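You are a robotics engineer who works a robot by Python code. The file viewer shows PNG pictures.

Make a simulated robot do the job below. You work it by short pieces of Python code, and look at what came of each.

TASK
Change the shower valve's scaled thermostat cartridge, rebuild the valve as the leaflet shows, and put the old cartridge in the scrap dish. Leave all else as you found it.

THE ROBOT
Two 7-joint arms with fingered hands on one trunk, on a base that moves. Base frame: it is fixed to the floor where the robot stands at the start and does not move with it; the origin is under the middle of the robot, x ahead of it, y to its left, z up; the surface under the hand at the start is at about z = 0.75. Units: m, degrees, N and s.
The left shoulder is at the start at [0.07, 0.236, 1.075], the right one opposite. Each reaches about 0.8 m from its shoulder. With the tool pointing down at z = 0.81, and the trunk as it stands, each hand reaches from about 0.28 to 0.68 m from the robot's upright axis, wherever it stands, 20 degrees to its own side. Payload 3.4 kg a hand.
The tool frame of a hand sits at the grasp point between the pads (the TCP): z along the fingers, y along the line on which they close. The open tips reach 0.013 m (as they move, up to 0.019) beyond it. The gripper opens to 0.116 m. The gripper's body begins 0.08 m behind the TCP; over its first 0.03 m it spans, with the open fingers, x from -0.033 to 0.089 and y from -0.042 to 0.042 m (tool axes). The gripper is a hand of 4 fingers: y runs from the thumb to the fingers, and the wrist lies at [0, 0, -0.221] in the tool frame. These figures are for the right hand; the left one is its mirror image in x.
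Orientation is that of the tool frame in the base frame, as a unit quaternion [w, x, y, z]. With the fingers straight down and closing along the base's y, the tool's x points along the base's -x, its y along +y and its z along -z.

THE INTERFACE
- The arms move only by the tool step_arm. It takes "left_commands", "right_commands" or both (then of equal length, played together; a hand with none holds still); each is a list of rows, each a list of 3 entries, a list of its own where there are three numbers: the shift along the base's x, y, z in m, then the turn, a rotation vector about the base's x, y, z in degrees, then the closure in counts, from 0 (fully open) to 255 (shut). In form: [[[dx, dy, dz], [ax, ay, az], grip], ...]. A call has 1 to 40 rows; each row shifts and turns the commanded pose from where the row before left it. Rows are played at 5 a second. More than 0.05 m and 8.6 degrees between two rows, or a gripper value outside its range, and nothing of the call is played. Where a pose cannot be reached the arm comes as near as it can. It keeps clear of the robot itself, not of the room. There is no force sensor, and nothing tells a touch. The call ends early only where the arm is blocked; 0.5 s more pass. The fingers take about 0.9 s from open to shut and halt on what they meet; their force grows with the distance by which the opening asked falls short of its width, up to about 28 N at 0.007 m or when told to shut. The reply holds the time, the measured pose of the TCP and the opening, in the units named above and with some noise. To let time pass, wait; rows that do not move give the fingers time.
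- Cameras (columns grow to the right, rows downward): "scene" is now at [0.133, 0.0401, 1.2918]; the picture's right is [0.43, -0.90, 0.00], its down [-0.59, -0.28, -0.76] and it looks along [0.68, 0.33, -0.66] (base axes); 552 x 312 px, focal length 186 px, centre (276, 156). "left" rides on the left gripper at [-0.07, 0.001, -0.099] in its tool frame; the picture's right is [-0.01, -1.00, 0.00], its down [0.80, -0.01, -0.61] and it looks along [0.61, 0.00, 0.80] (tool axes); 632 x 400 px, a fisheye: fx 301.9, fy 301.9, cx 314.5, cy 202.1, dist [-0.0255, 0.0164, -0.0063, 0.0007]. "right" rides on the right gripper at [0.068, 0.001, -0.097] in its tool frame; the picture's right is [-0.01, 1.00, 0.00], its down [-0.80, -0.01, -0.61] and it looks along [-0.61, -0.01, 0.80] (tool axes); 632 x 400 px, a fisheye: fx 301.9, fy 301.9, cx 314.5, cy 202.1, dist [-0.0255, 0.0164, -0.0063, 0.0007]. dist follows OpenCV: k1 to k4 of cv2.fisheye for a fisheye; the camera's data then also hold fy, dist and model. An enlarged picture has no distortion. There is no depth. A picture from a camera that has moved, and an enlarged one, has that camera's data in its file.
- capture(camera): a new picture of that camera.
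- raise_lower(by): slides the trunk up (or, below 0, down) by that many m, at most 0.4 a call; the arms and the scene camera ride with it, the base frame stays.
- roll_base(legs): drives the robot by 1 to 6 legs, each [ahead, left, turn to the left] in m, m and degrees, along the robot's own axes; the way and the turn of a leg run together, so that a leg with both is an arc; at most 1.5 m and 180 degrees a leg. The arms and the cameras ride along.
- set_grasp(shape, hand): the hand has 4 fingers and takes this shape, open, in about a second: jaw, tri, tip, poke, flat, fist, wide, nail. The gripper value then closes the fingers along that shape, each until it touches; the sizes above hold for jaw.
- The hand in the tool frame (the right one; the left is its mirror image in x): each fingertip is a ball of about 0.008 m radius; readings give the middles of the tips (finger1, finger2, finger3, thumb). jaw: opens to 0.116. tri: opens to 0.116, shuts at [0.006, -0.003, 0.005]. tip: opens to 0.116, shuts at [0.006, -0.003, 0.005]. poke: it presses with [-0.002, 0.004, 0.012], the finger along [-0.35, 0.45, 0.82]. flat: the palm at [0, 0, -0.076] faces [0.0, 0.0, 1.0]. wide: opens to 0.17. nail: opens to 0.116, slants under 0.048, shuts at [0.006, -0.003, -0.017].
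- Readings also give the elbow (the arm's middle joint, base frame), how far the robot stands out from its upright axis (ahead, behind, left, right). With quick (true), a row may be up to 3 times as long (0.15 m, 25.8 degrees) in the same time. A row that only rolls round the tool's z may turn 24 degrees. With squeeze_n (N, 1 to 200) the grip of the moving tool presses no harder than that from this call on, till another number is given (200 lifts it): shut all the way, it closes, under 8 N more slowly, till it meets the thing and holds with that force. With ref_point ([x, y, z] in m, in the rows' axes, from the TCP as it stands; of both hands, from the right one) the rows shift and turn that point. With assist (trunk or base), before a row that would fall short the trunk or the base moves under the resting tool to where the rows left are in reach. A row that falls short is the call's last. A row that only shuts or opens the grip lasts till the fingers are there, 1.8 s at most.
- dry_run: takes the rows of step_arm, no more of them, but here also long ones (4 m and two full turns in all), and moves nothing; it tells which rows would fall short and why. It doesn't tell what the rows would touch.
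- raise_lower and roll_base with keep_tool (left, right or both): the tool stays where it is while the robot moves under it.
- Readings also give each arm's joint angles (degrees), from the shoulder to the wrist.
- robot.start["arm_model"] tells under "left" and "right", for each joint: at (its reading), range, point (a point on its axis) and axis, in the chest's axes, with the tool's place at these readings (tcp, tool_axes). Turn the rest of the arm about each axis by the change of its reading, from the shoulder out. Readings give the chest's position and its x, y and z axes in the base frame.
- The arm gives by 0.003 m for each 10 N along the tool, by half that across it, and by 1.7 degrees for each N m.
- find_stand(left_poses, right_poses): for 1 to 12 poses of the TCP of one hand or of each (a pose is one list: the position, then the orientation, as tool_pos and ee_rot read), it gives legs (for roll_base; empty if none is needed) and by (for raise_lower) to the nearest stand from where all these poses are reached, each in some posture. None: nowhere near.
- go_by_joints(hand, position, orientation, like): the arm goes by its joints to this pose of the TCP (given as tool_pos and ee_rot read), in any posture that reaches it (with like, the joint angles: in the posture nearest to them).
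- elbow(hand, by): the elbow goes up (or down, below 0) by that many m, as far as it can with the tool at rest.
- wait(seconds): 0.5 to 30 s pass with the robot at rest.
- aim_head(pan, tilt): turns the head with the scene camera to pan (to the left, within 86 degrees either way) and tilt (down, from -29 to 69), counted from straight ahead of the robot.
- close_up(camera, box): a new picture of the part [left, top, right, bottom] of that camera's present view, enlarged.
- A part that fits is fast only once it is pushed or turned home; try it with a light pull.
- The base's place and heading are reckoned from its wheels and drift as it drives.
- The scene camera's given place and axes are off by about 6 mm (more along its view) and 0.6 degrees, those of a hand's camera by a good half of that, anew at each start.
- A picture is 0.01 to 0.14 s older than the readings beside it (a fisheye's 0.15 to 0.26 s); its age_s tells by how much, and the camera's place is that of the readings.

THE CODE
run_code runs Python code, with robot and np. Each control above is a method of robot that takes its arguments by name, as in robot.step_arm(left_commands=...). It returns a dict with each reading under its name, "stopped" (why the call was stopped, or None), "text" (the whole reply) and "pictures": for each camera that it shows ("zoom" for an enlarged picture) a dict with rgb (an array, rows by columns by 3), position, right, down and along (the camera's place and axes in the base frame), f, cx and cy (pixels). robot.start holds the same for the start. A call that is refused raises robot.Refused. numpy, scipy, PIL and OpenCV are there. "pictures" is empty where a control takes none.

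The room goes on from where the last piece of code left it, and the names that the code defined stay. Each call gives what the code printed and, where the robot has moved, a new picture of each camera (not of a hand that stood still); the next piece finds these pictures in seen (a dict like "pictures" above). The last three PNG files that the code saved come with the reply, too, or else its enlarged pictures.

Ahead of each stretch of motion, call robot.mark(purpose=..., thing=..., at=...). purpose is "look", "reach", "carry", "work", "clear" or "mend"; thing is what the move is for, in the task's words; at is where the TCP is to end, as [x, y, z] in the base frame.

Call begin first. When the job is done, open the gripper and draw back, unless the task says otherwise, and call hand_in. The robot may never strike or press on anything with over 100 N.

Request:
begin()

```text
The code runs in /workdir/runs/start0.
clock: 0.0
left_tool_pos: [0.2845, 0.3538, 0.9928]
left_ee_rot: [0.0, 0.0, 1.0, -0.002]
left_gripper_width: 0.1161
left_shape: jaw
left_fingertips: [[-0.0189, 0.066, 0.0041], [0.0194, 0.0663, 0.0052], [0.0191, -0.0661, 0.0058], [-0.0188, -0.0657, 0.0056]]
left_joint angles: [-65.9, 82.5, 98.9, 134.0, 111.9, -115.3, 131.2]
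left_elbow: [0.0621, 0.5103, 1.0765]
right_tool_pos: [0.4747, -0.0136, 0.9331]
right_ee_rot: [0.001, 0.001, 1.0, -0.001]
right_gripper_width: 0.1159
right_shape: jaw
right_fingertips: [[0.019, 0.066, 0.0048], [-0.0185, 0.066, 0.0057], [-0.0189, -0.0661, 0.0048], [0.0186, -0.0658, 0.0047]]
right_joint angles: [78.2, 10.4, -60.6, 84.6, 74.3, -115.3, -22.4]
right_elbow: [0.3441, -0.2641, 1.0331]
trunk travel left (down, up): [-0.582, 0.358]
robot x, y, heading: [0.0017, -0.0012, -0.1]
stands out: [0.521, 0.263, 0.577, 0.331]
chest position: [0.0035, 0.001, 1.0754]
chest axes: [[1.0, 0.0, -0.0022], [0.0, 1.0, -0.0014], [0.0022, 0.0014, 1.0]]
head pan, tilt: [25.5, 40.8]
at 0 s; pictures: scene, right, left
```

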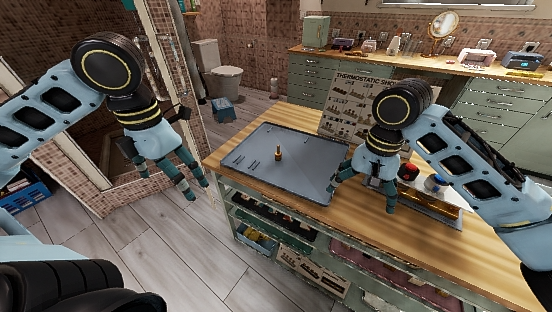

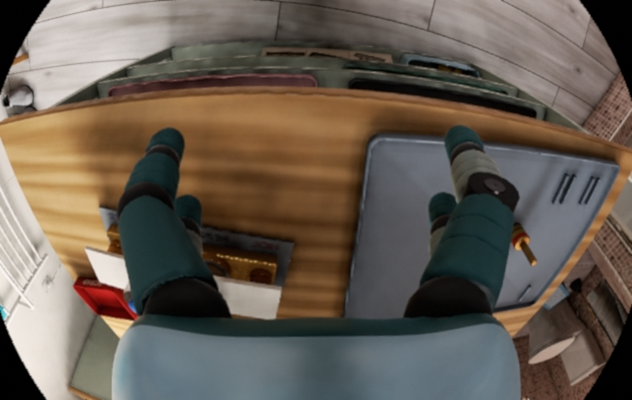

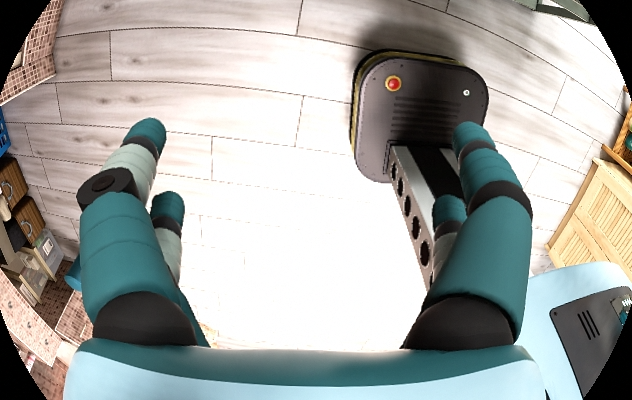

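```python
from PIL import Image
import cv2, os
print(robot.start.keys())
print(robot.start['arm_model'])
def sv(p,name):
    Image.fromarray(p['rgb']).save(name)
r=robot.close_up(camera='scene',box=[310,60,410,150]); sv(r['pictures']['zoom'],'a.png'); print(r['text']); print(r['pictures']['zoom']['rgb'].shape)
r=robot.close_up(camera='scene',box=[360,150,480,235]); sv(r['pictures']['zoom'],'b.png')
r=robot.close_up(camera='scene',box=[210,115,360,215]); sv(r['pictures']['zoom'],'c.png')
```

```text
dict_keys(['stopped', 'text', 'clock', 'left_tool_pos', 'left_ee_rot', 'left_gripper_width', 'left_shape', 'left_fingertips', 'left_joint angles', 'left_elbow', 'right_tool_pos', 'right_ee_rot', 'right_gripper_width', 'right_shape', 'right_fingertips', 'right_joint angles', 'right_elbow', 'trunk travel left (down, up)', 'robot x, y, heading', 'stands out', 'chest position', 'chest axes', 'head pan, tilt', 'pictures', 'arm_model'])
{'left': {'at': [-65.86, 82.48, 98.94, 134.01, 111.91, -115.26, 131.18], 'range': [[-66.0, 170.0], [-23.0, 147.0], [-147.0, 147.0], [2.0, 144.0], [-164.0, 164.0], [-115.0, 115.0], [-172.0, 172.0]], 'point': [[0.0676, 0.1677, 0.0005], [0.0676, 0.2346, 0.0006], [0.0579, 0.316, -0.0037], [0.0588, 0.5095, 0.0018], [0.1388, 0.4745, 0.0532], [0.2789, 0.3514, 0.1415], [0.2791, 0.3515, 0.0865]], 'axis': [[0.0, -1.0, -0.0014], [0.411, 0.0013, -0.9116], [0.1193, -0.9915, 0.0524], [0.5464, 0.0215, -0.8373], [-0.6791, 0.5964, -0.4279], [-0.6587, -0.7524, -0.0034], [-0.0033, -0.0017, 1.0]], 'slides': [False, False, False, False, False, False, False], 'tcp': [0.2797, 0.3518, -0.08], 'tool_axes': [[-1.0, 0.0003, -0.0033], [0.0003, 1.0, 0.0017], [0.0033, 0.0017, -1.0]]}, 'right': {'at': [78.16, 10.41, -60.59, 84.61, 74.33, -115.26, -22.41], 'range': [[-66.0, 170.0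], [-23.0, 147.0], [-147.0, 147.0], [2.0, 144.0], [-164.0, 164.0], [-115.0, 115.0], [-172.0, 172.0]], 'point': [[0.0676, -0.1707, 0.0], [0.0676, -0.2376, -0.0001], [0.1467, -0.2524, -0.0165], [0.3383, -0.2623, -0.0419], [0.3984, -0.1887, -0.0071], [0.4693, -0.0162, 0.0815], [0.4695, -0.0162, 0.0265]], 'axis': [[0.0, -1.0, -0.0014], [-0.203, 0.0013, -0.9792], [0.9631, -0.1803, -0.1999], [0.09, -0.4841, 0.8704], [0.3431, 0.8355, 0.4292], [0.9245, -0.3811, 0.0027], [0.0035, 0.0015, -1.0]], 'slides': [False, False, False, False, False, False, False], 'tcp': [0.47, -0.0159, -0.1399], 'tool_axes': [[-1.0, -0.0002, -0.0035], [-0.0002, 1.0, 0.0015], [0.0035, 0.0015, -1.0]]}}
3.47 times; it has an f, cx and cy of its own
(312, 552, 3)
at 0 s; pictures: a.png, b.png, c.png
```

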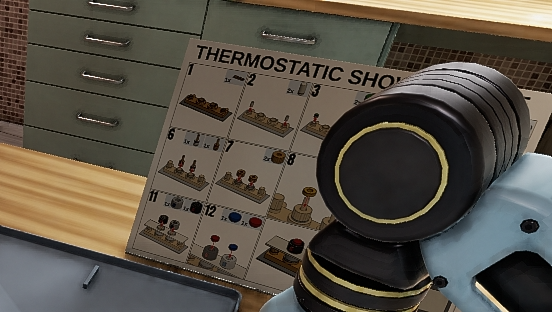

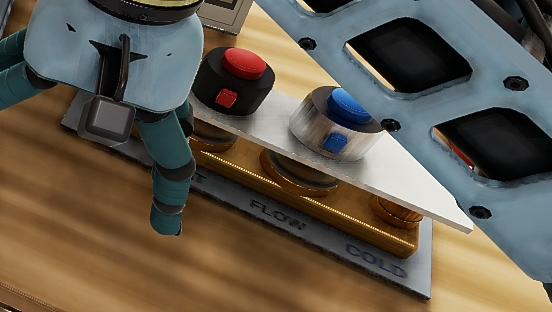

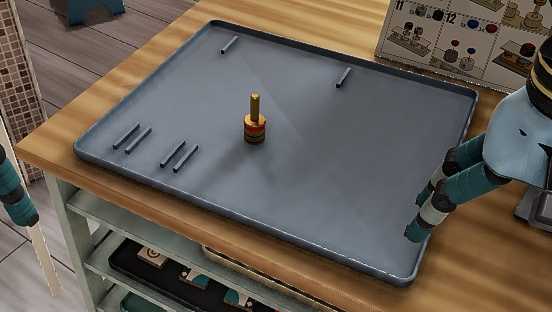

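```python
def zoom(cam,box,name,scale=2):
    r=robot.close_up(camera=cam,box=box); p=r['pictures']['zoom']
    im=Image.fromarray(p['rgb']); im=im.resize((int(im.width*scale),int(im.height*scale)),Image.LANCZOS); im.save(name)
    return p
z=zoom('scene',[312,66,392,118],'a.png')
z=zoom('scene',[312,100,392,152],'b.png')
z=zoom('right',[60,180,320,340],'c.png')
```

```text
at 0 s; pictures: a.png, b.png, c.png
```

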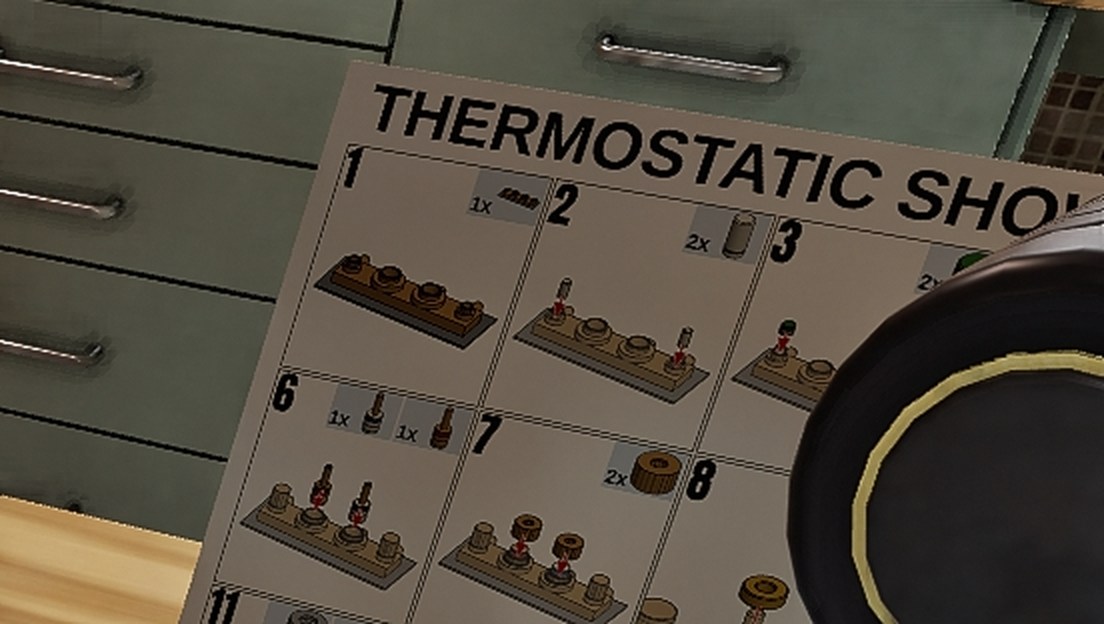

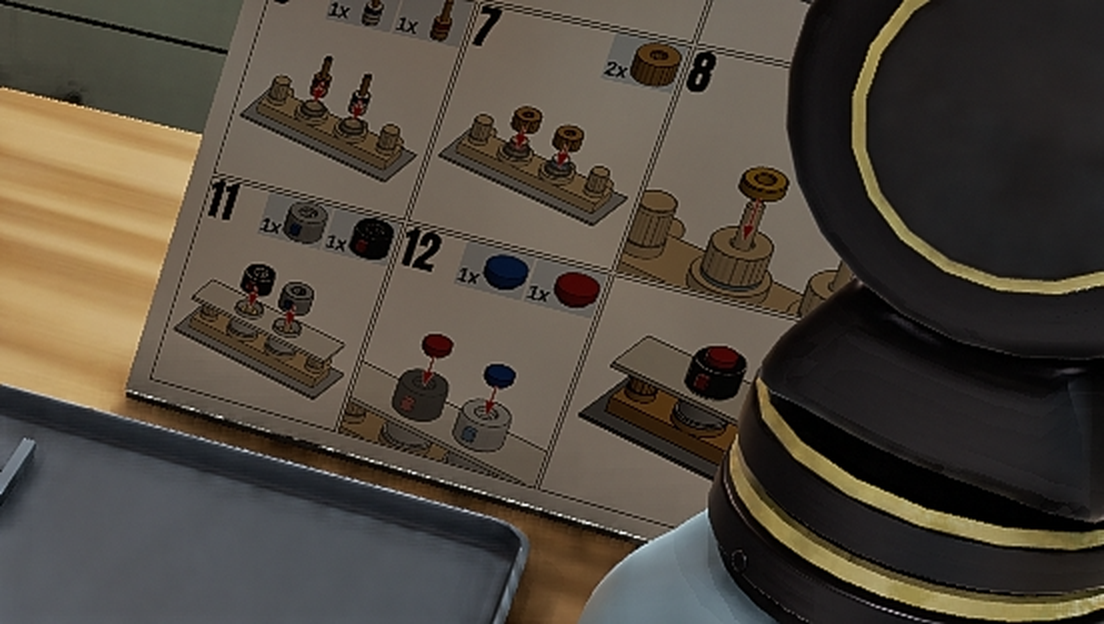

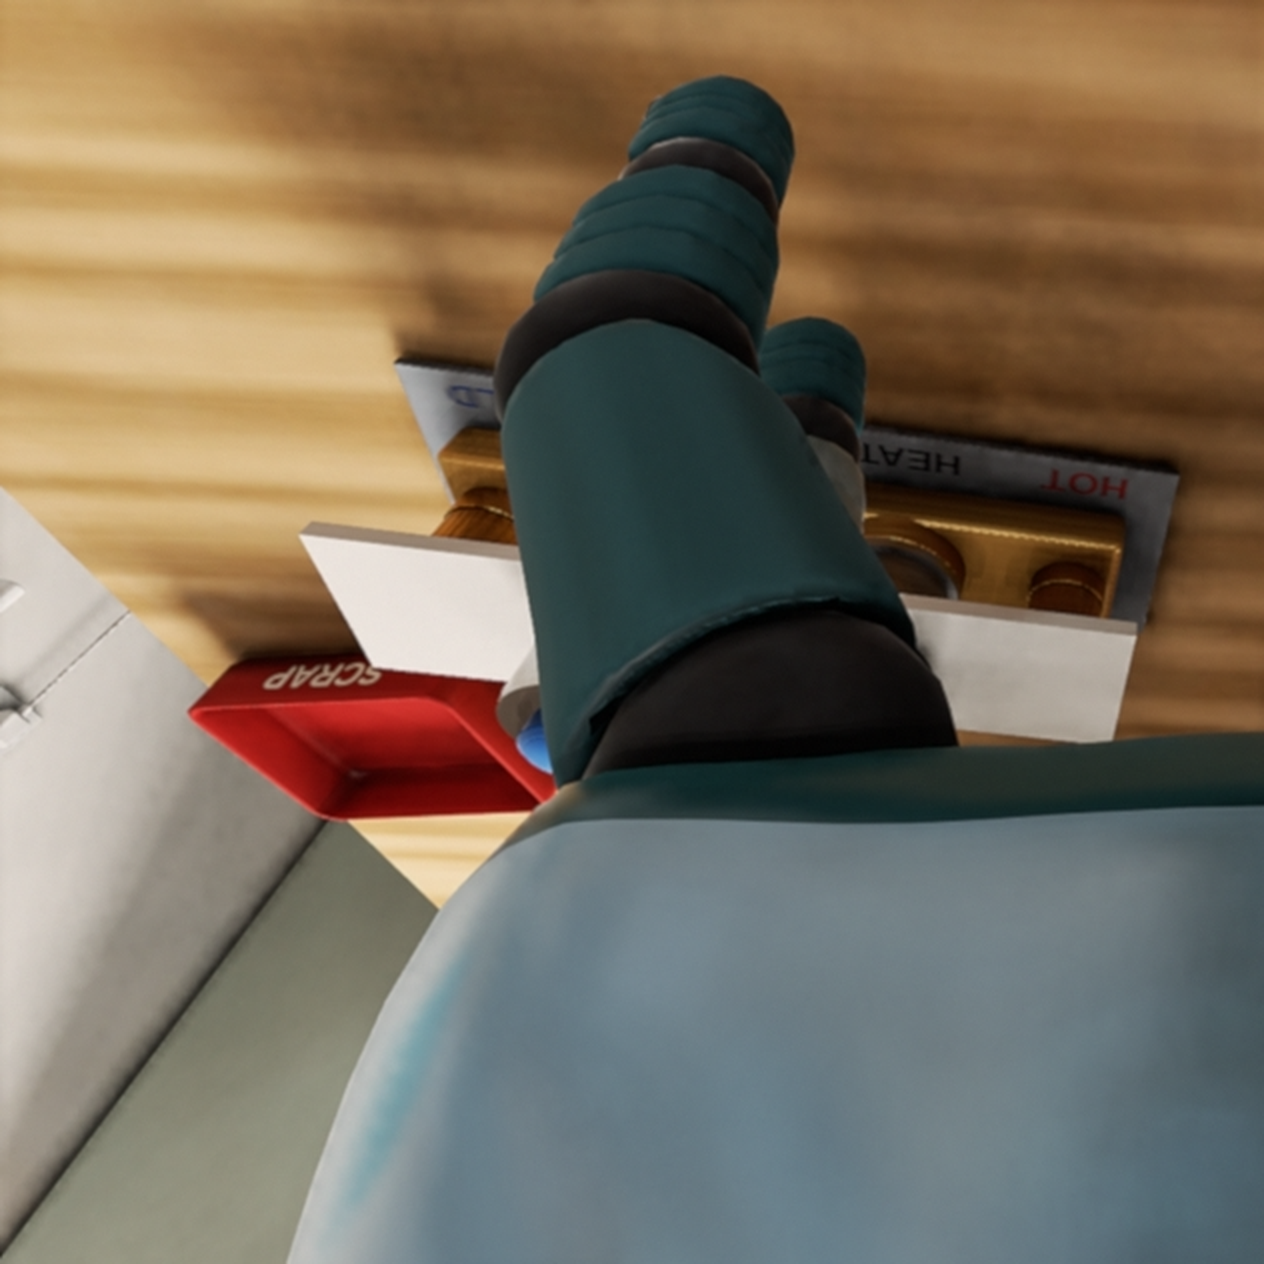

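```python
from scipy.spatial.transform import Rotation as Rot
np.set_printoptions(precision=4,suppress=True,linewidth=150)
def ray(p,u,v):
    R=np.array([p['right'],p['down'],p['along']]).T
    if p.get('dist') is not None and 'fy' in p:
        K=np.array([[p['f'],0,p['cx']],[0,p['fy'],p['cy']],[0,0,1.]])
        mx=(u-p['cx'])/p['f']; my=(v-p['cy'])/p['fy']
        thd=np.hypot(mx,my); th=thd; k=p['dist']
        for _ in range(20):
            th=thd/(1+k[0]*th**2+k[1]*th**4+k[2]*th**6+k[3]*th**8)
        d=np.array([np.sin(th)*mx/max(thd,1e-9),np.sin(th)*my/max(thd,1e-9),np.cos(th)])
    else:
        d=np.array([(u-p['cx'])/p['f'],(v-p['cy'])/p['f'],1.])
    d=R@d
    return np.array(p['position'],float),d/np.linalg.norm(d)
def onz(p,u,v,z):
    o,d=ray(p,u,v); return o+d*(z-o[2])/d[2]
def proj(p,X):
    R=np.array([p['right'],p['down'],p['along']])
    c=(np.atleast_2d(X)-np.array(p['position']))@R.T
    if p.get('dist') is not None and 'fy' in p:
        r=np.hypot(c[:,0],c[:,1]); th=np.arctan2(r,c[:,2]); k=p['dist']
        thd=th*(1+k[0]*th**2+k[1]*th**4+k[2]*th**6+k[3]*th**8)
        uv=np.c_[p['f']*thd*c[:,0]/np.maximum(r,1e-9)+p['cx'],p['fy']*thd*c[:,1]/np.maximum(r,1e-9)+p['cy']]
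    else:
        uv=np.c_[p['f']*c[:,0]/c[:,2]+p['cx'],p['f']*c[:,1]/c[:,2]+p['cy']]
    return uv if np.ndim(X)>1 else uv[0]
def tri(obs):
    A=np.zeros((3,3));b=np.zeros(3);rs=[]
    for p,u,v in obs:
        o,d=ray(p,u,v);M=np.eye(3)-np.outer(d,d);A+=M;b+=M@o;rs.append((o,M))
    X=np.linalg.solve(A,b)
    return X,[float(np.linalg.norm(M@(X-o))) for o,M in rs]
S0=robot.start['pictures']['scene'];R0=robot.start['pictures']['right']
print({k:v for k,v in S0.items() if k!='rgb'});print({k:v for k,v in R0.items() if k!='rgb'})
for n,uv in dict(cart=(278,160),trayA=(220,166),trayB=(329,205),trayC=(351,143),trayD=(265,122),base_r=(462,230),leafL=(317,135),tabL=(201,162),tabFar=(279,101)).items():
    print(n,onz(S0,*uv,0.75))
for n,uv in dict(a=(100,207),b=(295,243),scrap=(100,300),trayB=(370,137),trayA=(618,163)).items():
    print(n,onz(R0,*uv,0.75))
print(tri([(S0,462,230),(R0,100,207)]), tri([(S0,329,205),(R0,370,137)]))
```

```text
{'position': array([0.133 , 0.0401, 1.2918]), 'right': array([ 0.431 , -0.9023,  0.0003]), 'down': array([-0.5914, -0.2827, -0.7552]), 'along': array([ 0.6816,  0.3253, -0.6555]), 'f': 186.1, 'cx': 276.0, 'cy': 156.0, 'age_s': 0.018}
{'position': array([ 0.405 , -0.0123,  1.0313]), 'right': array([ 0.0099,  1.    , -0.0012]), 'down': array([ 0.7954, -0.0071,  0.6061]), 'along': array([ 0.6061, -0.0069, -0.7954]), 'f': 301.9, 'cx': 314.5, 'cy': 202.1, 'fy': 301.9, 'dist': array([-0.0255,  0.0164, -0.0063,  0.0007]), 'model': 'fisheye', 'age_s': 0.193}
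cart [0.6762 0.2898 0.75  ]
trayA [0.5378 0.4928 0.75  ]
trayB [0.5444 0.0362 0.75  ]
trayC [0.9391 0.0234 0.75  ]
trayD [0.933  0.4905 0.75  ]
base_r [ 0.6304 -0.3505  0.75  ]
leafL [0.9343 0.1906 0.75  ]
tabL [0.5225 0.5818 0.75  ]
tabFar [1.215  0.5343 0.75  ]
a [ 0.6255 -0.3286  0.75  ]
b [ 0.6869 -0.0411  0.75  ]
scrap [ 0.8891 -0.4949  0.75  ]
trayB [0.5354 0.0433 0.75  ]
trayA [0.5427 0.4869 0.75  ]
(array([ 0.6594, -0.3745,  0.7128]), [0.0038832191911912922, 0.0038832191911909657]) (array([0.5203, 0.0367, 0.782 ]), [0.000343729144363265, 0.0003437291443633729])
at 0 s; pictures: none, as the robot has not moved
```

```python
ST=dict(robot.start)
def upd(r):
    for k,v in r.items():
        if k not in('pictures','text'): ST[k]=v
    return r
def Q(q): return Rot.from_quat([q[1],q[2],q[3],q[0]])
def toq(R):
    q=R.as_quat(); return [q[3],q[0],q[1],q[2]]
def pose(h): return np.array(ST[h+'_tool_pos'],float),Q(ST[h+'_ee_rot'])
RD=Q([0,0,1,0])
def down(yaw=0): return Rot.from_euler('z',yaw,degrees=True)*RD
GR={'left':0,'right':0}
def seg(p0,R0_,p1,R1,g0,g1,step=0.04,rstep=8.0,n=None):
    rv=(R1*R0_.inv()).as_rotvec(degrees=True); d=np.array(p1)-np.array(p0)
    if n is None: n=max(1,int(np.ceil(np.linalg.norm(d)/step-1e-6)),int(np.ceil(np.linalg.norm(rv)/rstep-1e-6)))
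    return [[(d/n).tolist(),(rv/n).tolist(),float(g0+(g1-g0)*(i+1)/n)] for i in range(n)]
def show(r,h):
    print('t',r['clock'],'stopped',r['stopped'],h,'pos',np.array(r[h+'_tool_pos']),'rot',np.round((Q(r[h+'_ee_rot'])*RD.inv()).as_rotvec(degrees=True),1),'w',r[h+'_gripper_width'])
p,Rr=pose('right')
robot.mark(purpose='look',thing='leaflet and shower valve',at=[0.47,-0.34,0.98])
r=upd(robot.step_arm(right_commands=seg(p,Rr,[0.47,-0.34,0.98],down(0),0,0)))
print(r['text'])
r=upd(robot.aim_head(pan=-3,tilt=36))
print(r['text'])
```

```text
clock: 3.2
left_tool_pos: [0.2835, 0.3538, 0.9918]
left_ee_rot: [0.0, 0.0, 1.0, -0.002]
left_gripper_width: 0.1161
left_shape: jaw
left_fingertips: [[-0.0189, 0.066, 0.0041], [0.0194, 0.0663, 0.0052], [0.0191, -0.0661, 0.0058], [-0.0188, -0.0657, 0.0056]]
left_joint angles: [-65.4, 82.4, 98.3, 133.9, 111.8, -115.2, 131.0]
left_elbow: [0.0621, 0.5103, 1.0765]
right_tool_pos: [0.4677, -0.342, 0.9805]
right_ee_rot: [0.0, 0.001, 1.0, -0.001]
right_gripper_width: 0.1159
right_shape: jaw
right_fingertips: [[0.019, 0.066, 0.0048], [-0.0185, 0.066, 0.0057], [-0.0189, -0.0661, 0.0048], [0.0186, -0.0658, 0.0047]]
right_joint angles: [93.1, 64.1, -71.5, 96.0, 93.7, -111.0, -57.2]
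right_elbow: [0.2136, -0.47, 1.0918]
right joints allow a turn about the tool's z of: [230.0, -110.0]
trunk travel left (down, up): [-0.582, 0.358]
robot x, y, heading: [0.0017, -0.0012, -0.1]
stands out: [0.517, 0.263, 0.576, 0.538]
chest position: [0.0038, 0.0004, 1.0761]
chest axes: [[1.0, 0.0, -0.0018], [0.0, 1.0, -0.0001], [0.0018, 0.0001, 1.0]]
head pan, tilt: [25.5, 40.8]
clock: 4.5
left_tool_pos: [0.2836, 0.3538, 0.9918]
left_ee_rot: [0.0, 0.0, 1.0, -0.002]
left_gripper_width: 0.1161
left_shape: jaw
left_fingertips: [[-0.0189, 0.066, 0.0041], [0.0194, 0.0663, 0.0052], [0.0191, -0.0661, 0.0058], [-0.0188, -0.0657, 0.0056]]
left_joint angles: [-65.4, 82.4, 98.3, 133.9, 111.8, -115.2, 131.0]
left_elbow: [0.0621, 0.5103, 1.0765]
right_tool_pos: [0.4678, -0.342, 0.9805]
right_ee_rot: [0.0, 0.001, 1.0, -0.001]
right_gripper_width: 0.1159
right_shape: jaw
right_fingertips: [[0.019, 0.066, 0.0048], [-0.0185, 0.066, 0.0057], [-0.0189, -0.0661, 0.0048], [0.0186, -0.0658, 0.0047]]
right_joint angles: [93.1, 64.1, -71.5, 96.0, 93.7, -111.0, -57.2]
right_elbow: [0.2136, -0.47, 1.0918]
trunk travel left (down, up): [-0.582, 0.358]
robot x, y, heading: [0.0017, -0.0012, -0.1]
stands out: [0.518, 0.263, 0.576, 0.538]
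chest position: [0.0039, 0.0003, 1.0761]
chest axes: [[1.0, 0.0, -0.0018], [0.0, 1.0, -0.0001], [0.0018, 0.0001, 1.0]]
head pan, tilt: [-2.8, 36.0]
at 5 s; pictures: scene, right
```

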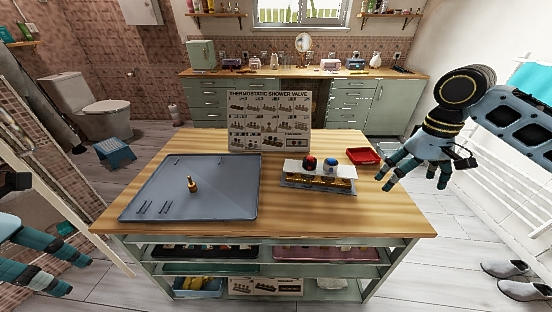

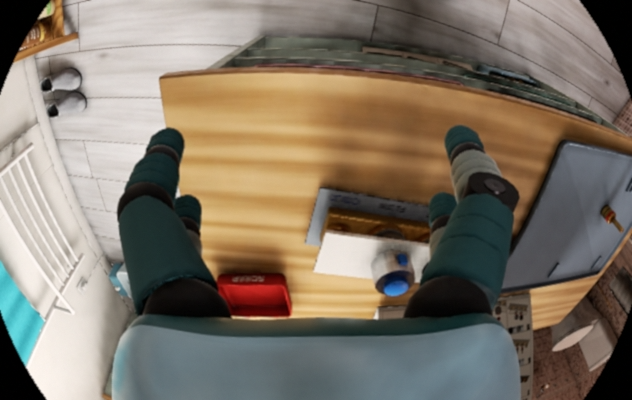

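```python
S1=seen['scene'];R1=seen['right']
z=zoom('scene',[222,86,316,156],'a.png',2.5)
z=zoom('scene',[250,86,320,126],'b.png',2.5)
z=zoom('scene',[250,114,320,154],'c.png',2.5)
```

```text
at 5 s; pictures: a.png, b.png, c.png
```

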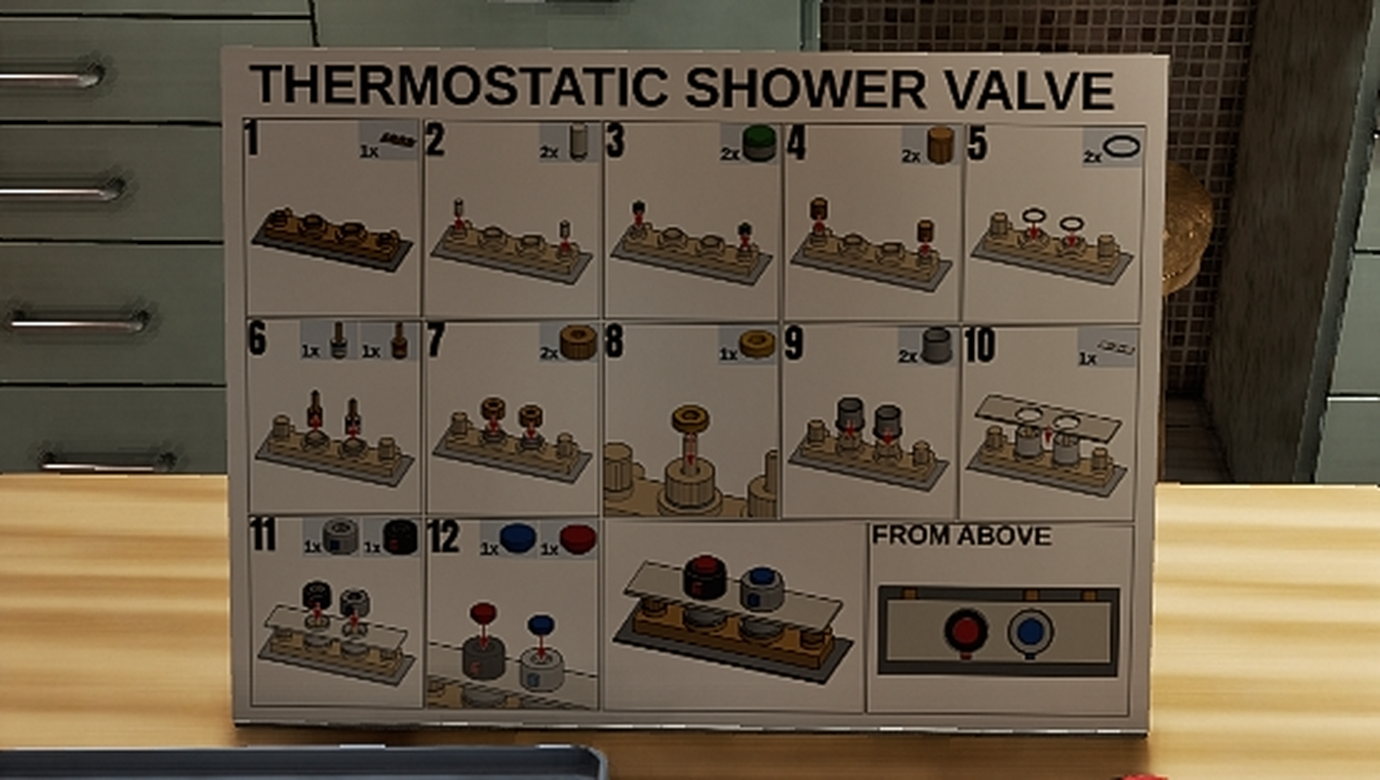

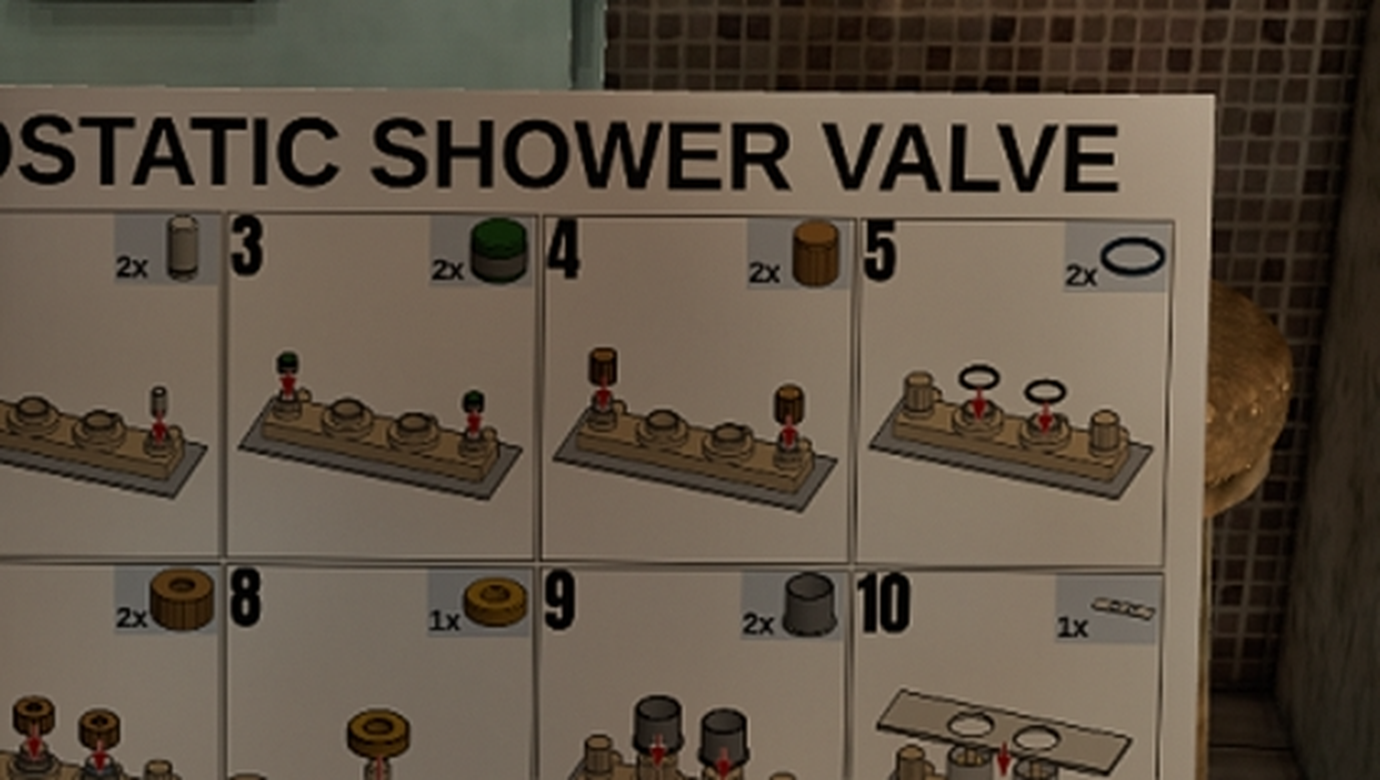

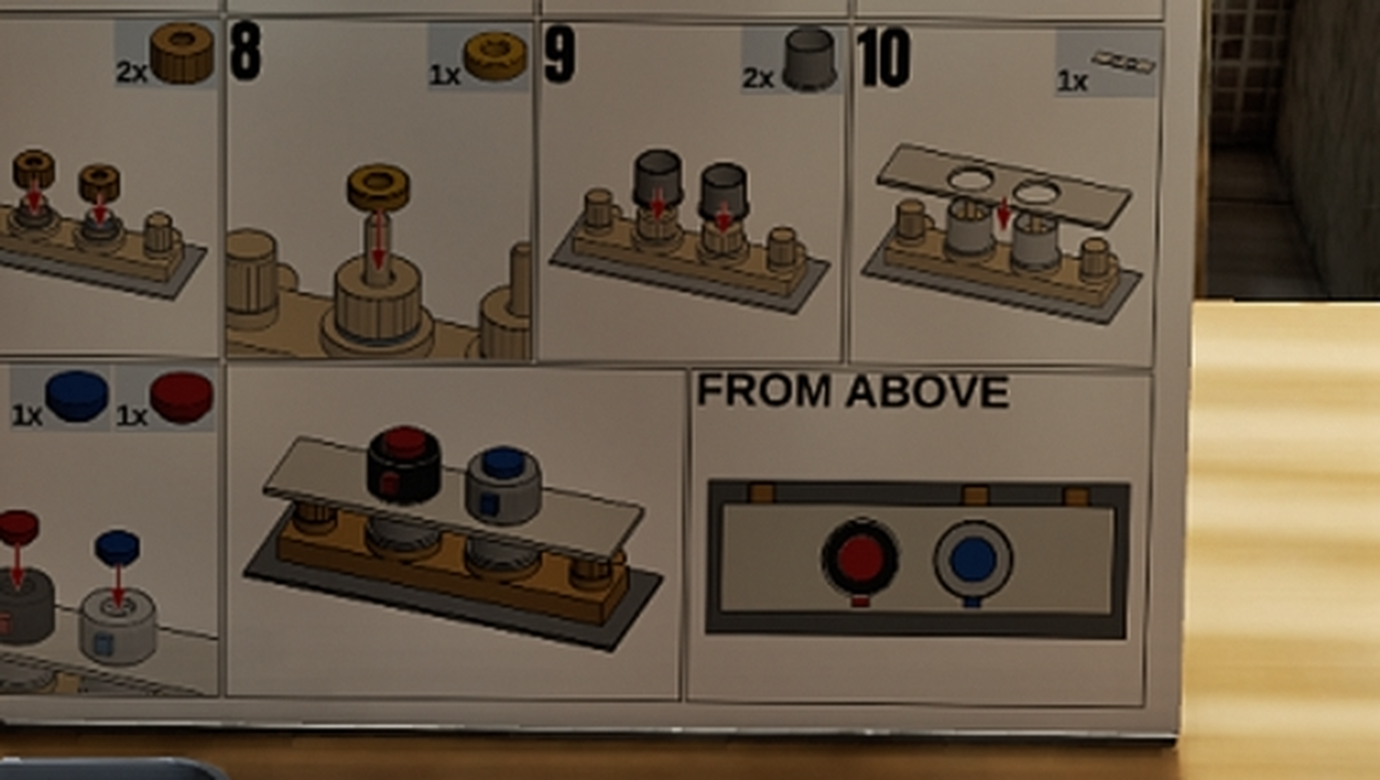

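```python
Z1v=zoom('scene',[272,148,364,200],'a.png',2.5)
Z1t=zoom('scene',[110,145,270,235],'b.png',2.5)
Z1c=zoom('scene',[165,168,225,202],'c.png',2.5)
```

```text
at 5 s; pictures: a.png, b.png, c.png
```

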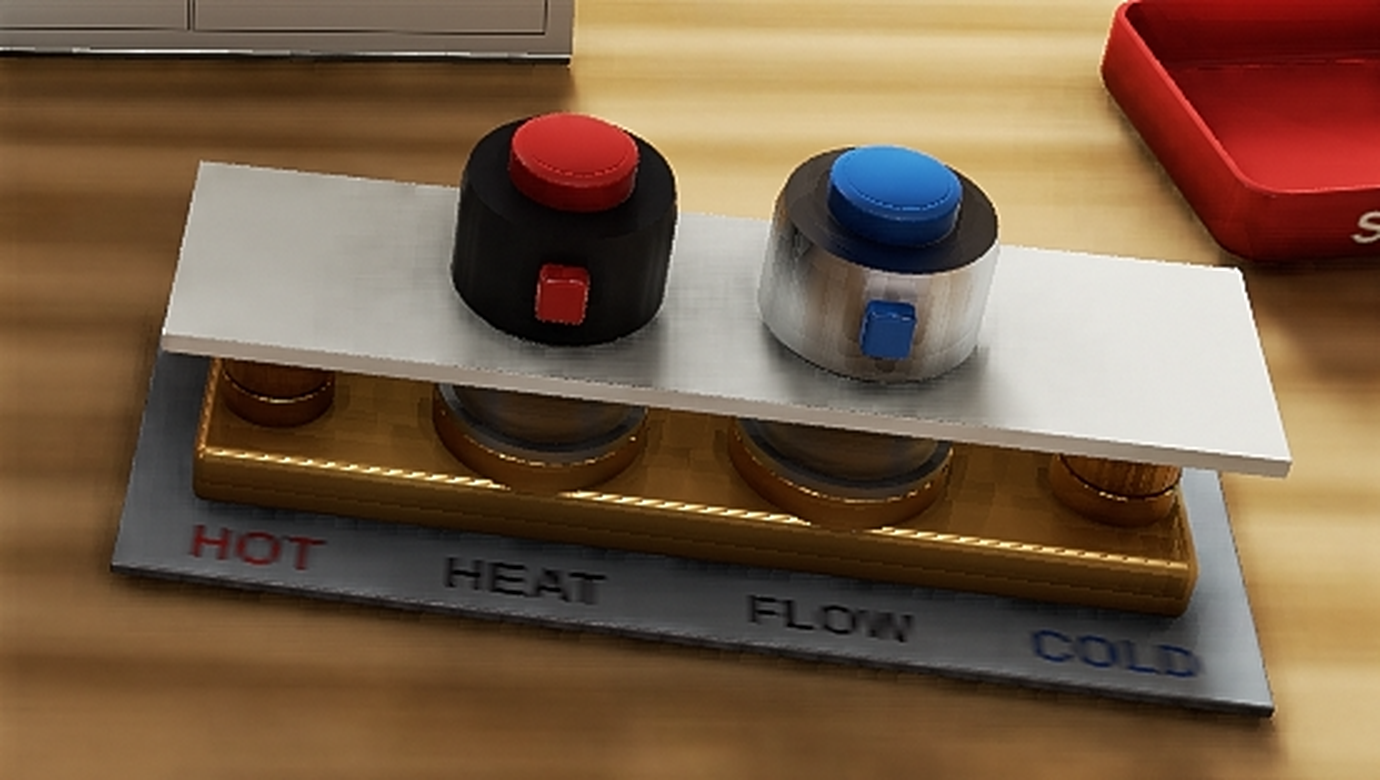

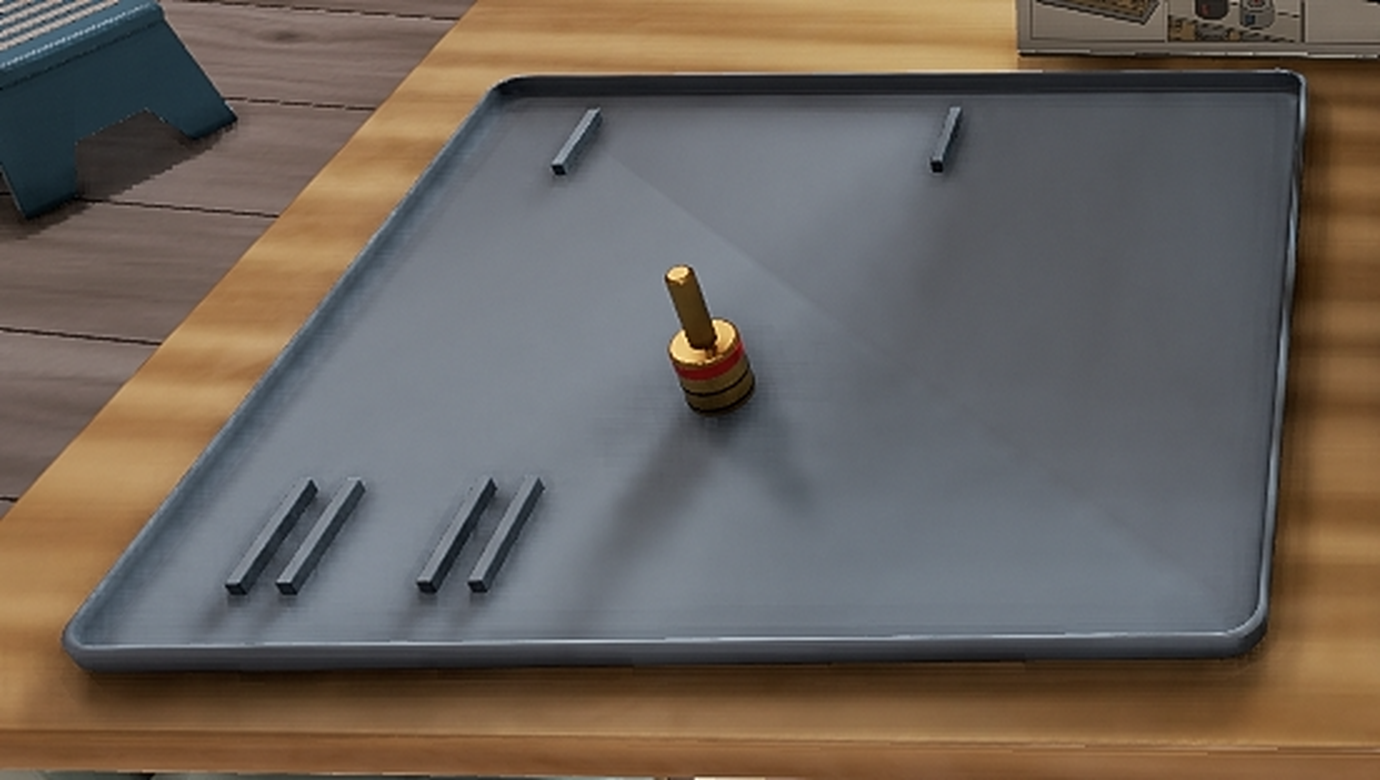

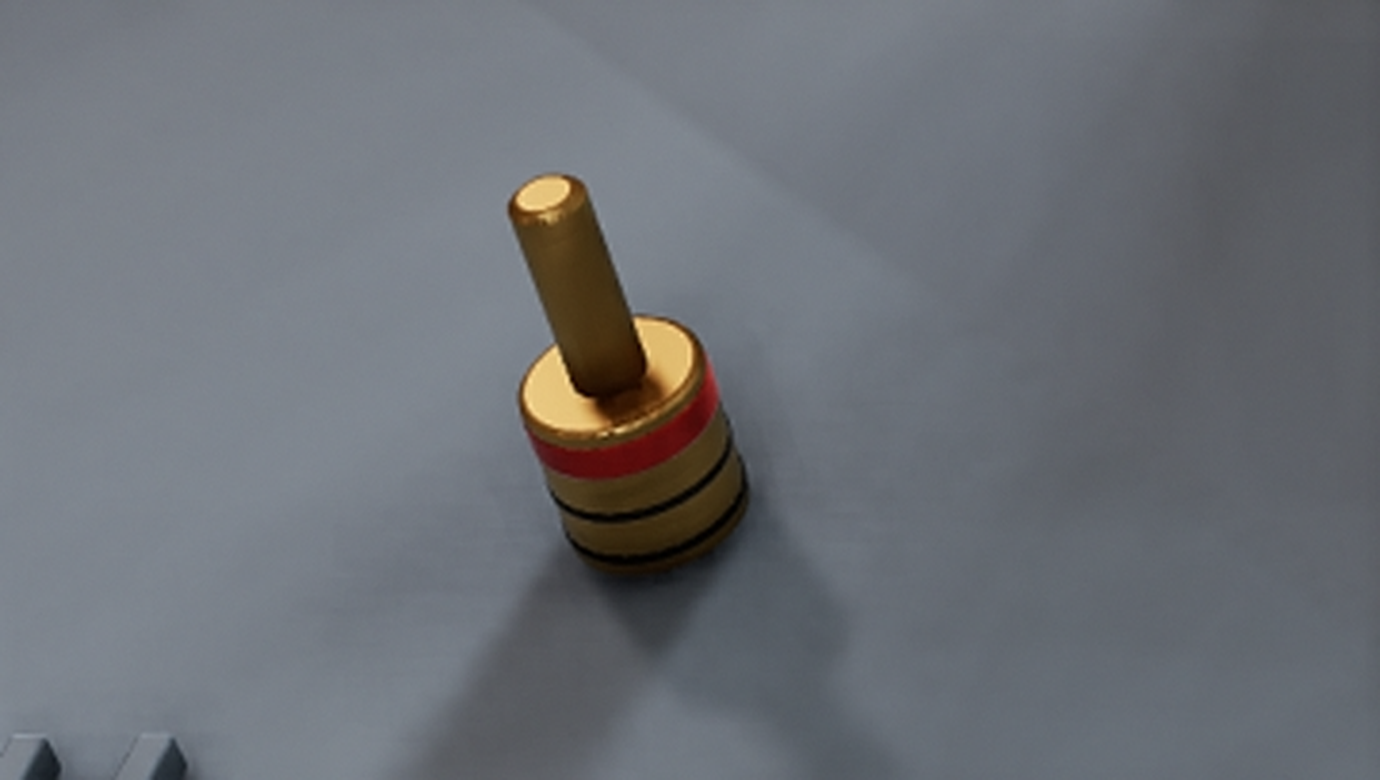

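```python
z=zoom('scene',[225,112,275,140],'a.png',2.5)
z=zoom('scene',[225,128,275,156],'b.png',2.5)
z=zoom('scene',[140,235,400,305],'c.png',2.5)
```

```text
at 5 s; pictures: a.png, b.png, c.png
```

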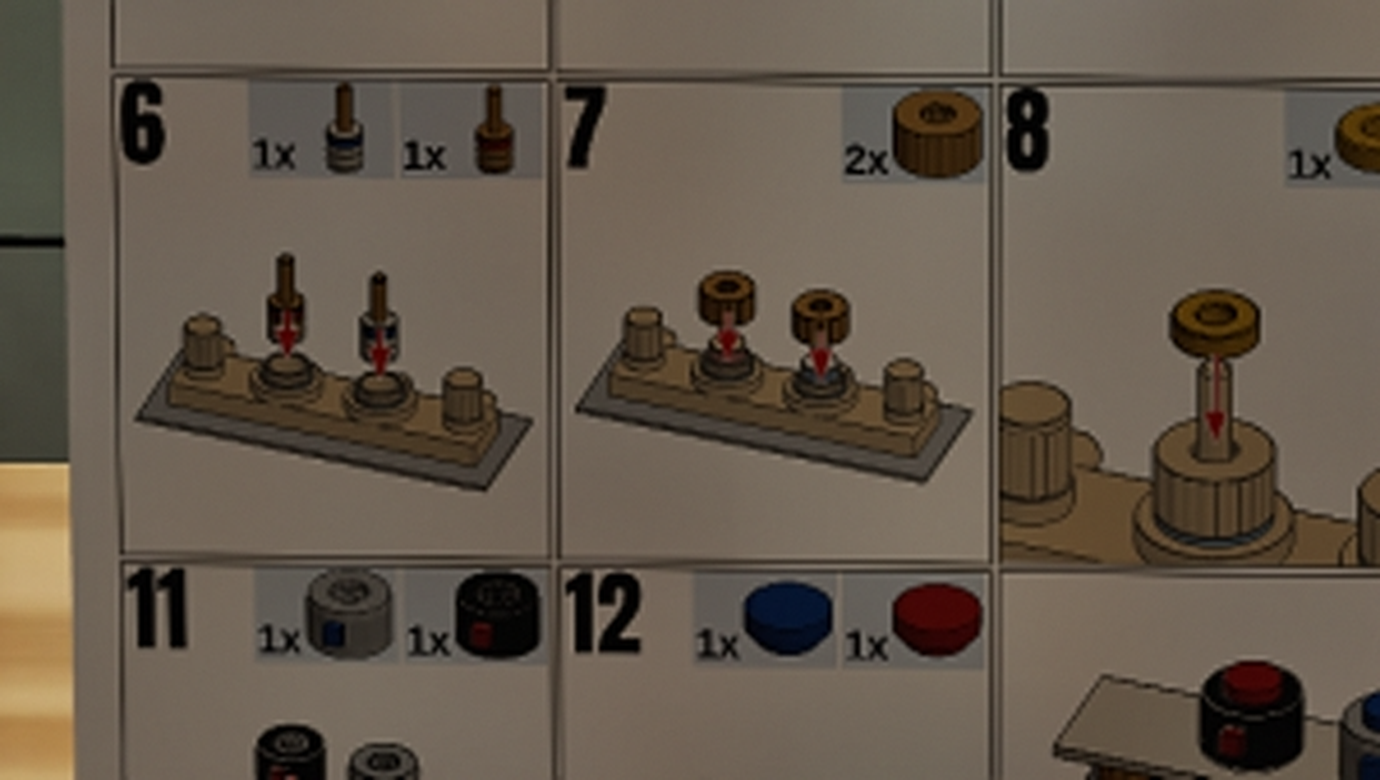

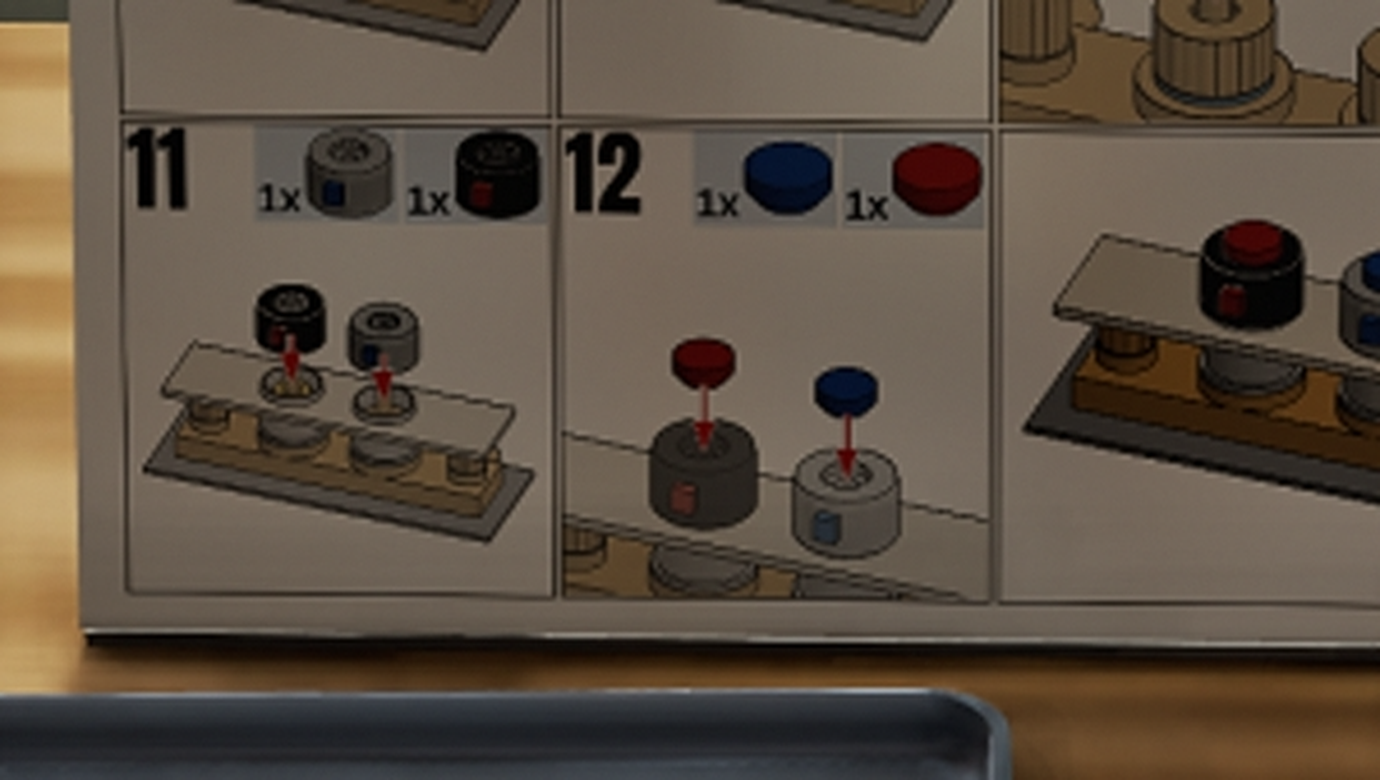

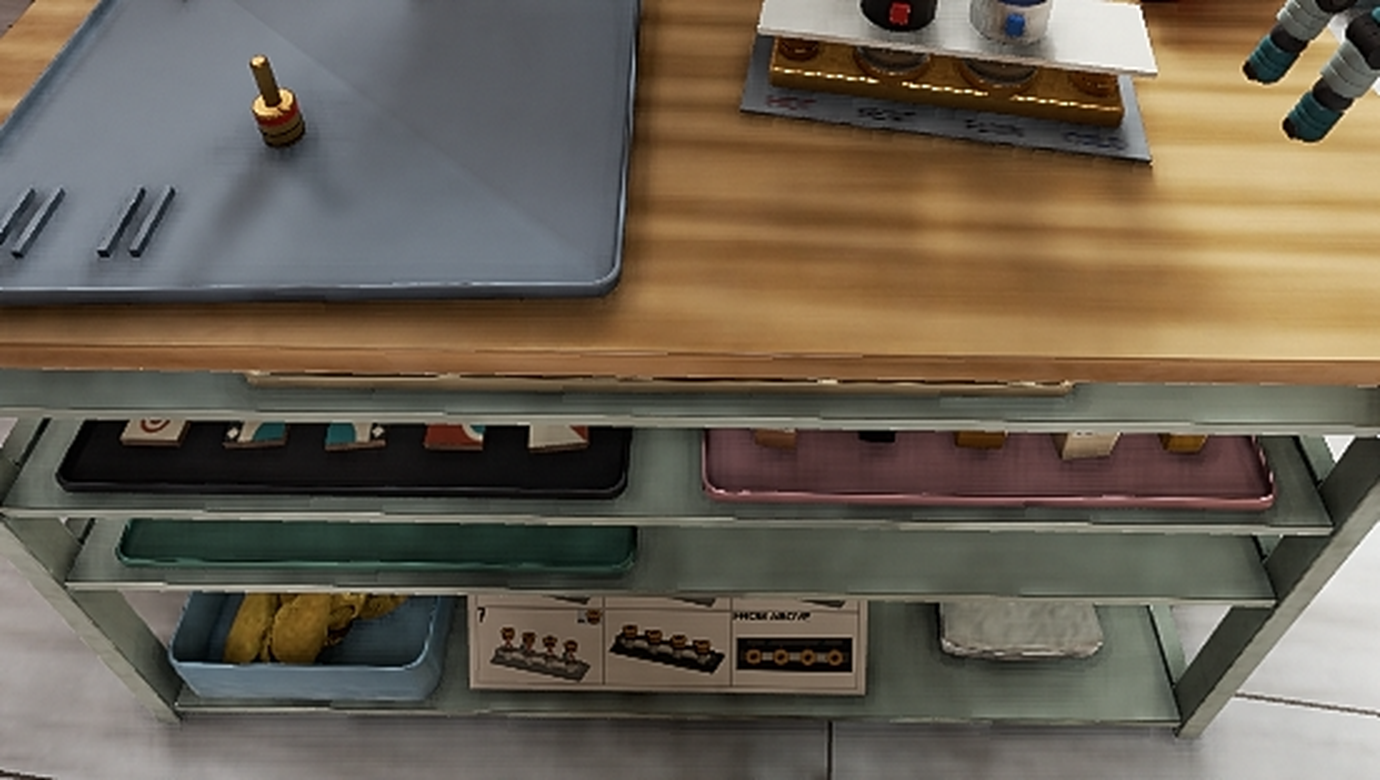

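```python
def zp(p,u,v,s=2.5): return (p,(u+0.5)/s-0.5,(v+0.5)/s-0.5)
ZR1=zoom('right',[290,170,450,330],'a.png',2)
Z1s=zoom('scene',[335,135,405,175],'b.png',2.5)
for n,uv in dict(bl=(111,570),br=(1273,713)).items(): print(n,onz(*zp(Z1v,*uv),0.753))
for n,uv in dict(r1=(236,590),r1b=(310,488),r2=(286,590),r3=(427,588),r4=(478,588),r4b=(536,488),pl1=(558,172),pl1b=(594,115),pl2=(936,170),pl2b=(955,113),cart=(720,388),tA=(70,660),tB=(1260,650),tC=(1300,90),tD=(505,95),edge1=(100,730),edge2=(1300,745)).items(): print(n,onz(*zp(Z1t,*uv),0.753))
for n,uv in dict(tl=(90,229),tr=(437,235),fr=(360,129),fl=(181,128),leafL=(228,152),leafR=(310,152)).items(): print(n,onz(S1,*uv,0.75))
```

```text
bl [ 0.6842 -0.045   0.753 ]
br [ 0.6184 -0.3405  0.753 ]
r1 [0.5769 0.4611 0.753 ]
r1b [0.6295 0.4582 0.753 ]
r2 [0.5759 0.4408 0.753 ]
r3 [0.574 0.384 0.753]
r4 [0.573  0.3633 0.753 ]
r4b [0.6247 0.3604 0.753 ]
pl1 [0.8468 0.436  0.753 ]
pl1b [0.8986 0.4357 0.753 ]
pl2 [0.8384 0.2314 0.753 ]
pl2b [0.8903 0.2309 0.753 ]
cart [0.6805 0.299  0.753 ]
tA [0.5465 0.5078 0.753 ]
tB [0.528  0.0442 0.753 ]
tC [0.903  0.0349 0.753 ]
tD [0.9208 0.4943 0.753 ]
edge1 [0.5149 0.4775 0.753 ]
edge2 [0.4865 0.0278 0.753 ]
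tl [0.5233 0.5833 0.75  ]
tr [ 0.4471 -0.5302  0.75  ]
fr [ 1.1556 -0.5804  0.75  ]
fl [1.2244 0.5415 0.75  ]
leafL [0.9431 0.2037 0.75  ]
leafR [ 0.9222 -0.2188  0.75  ]
at 5 s; pictures: a.png, b.png
```

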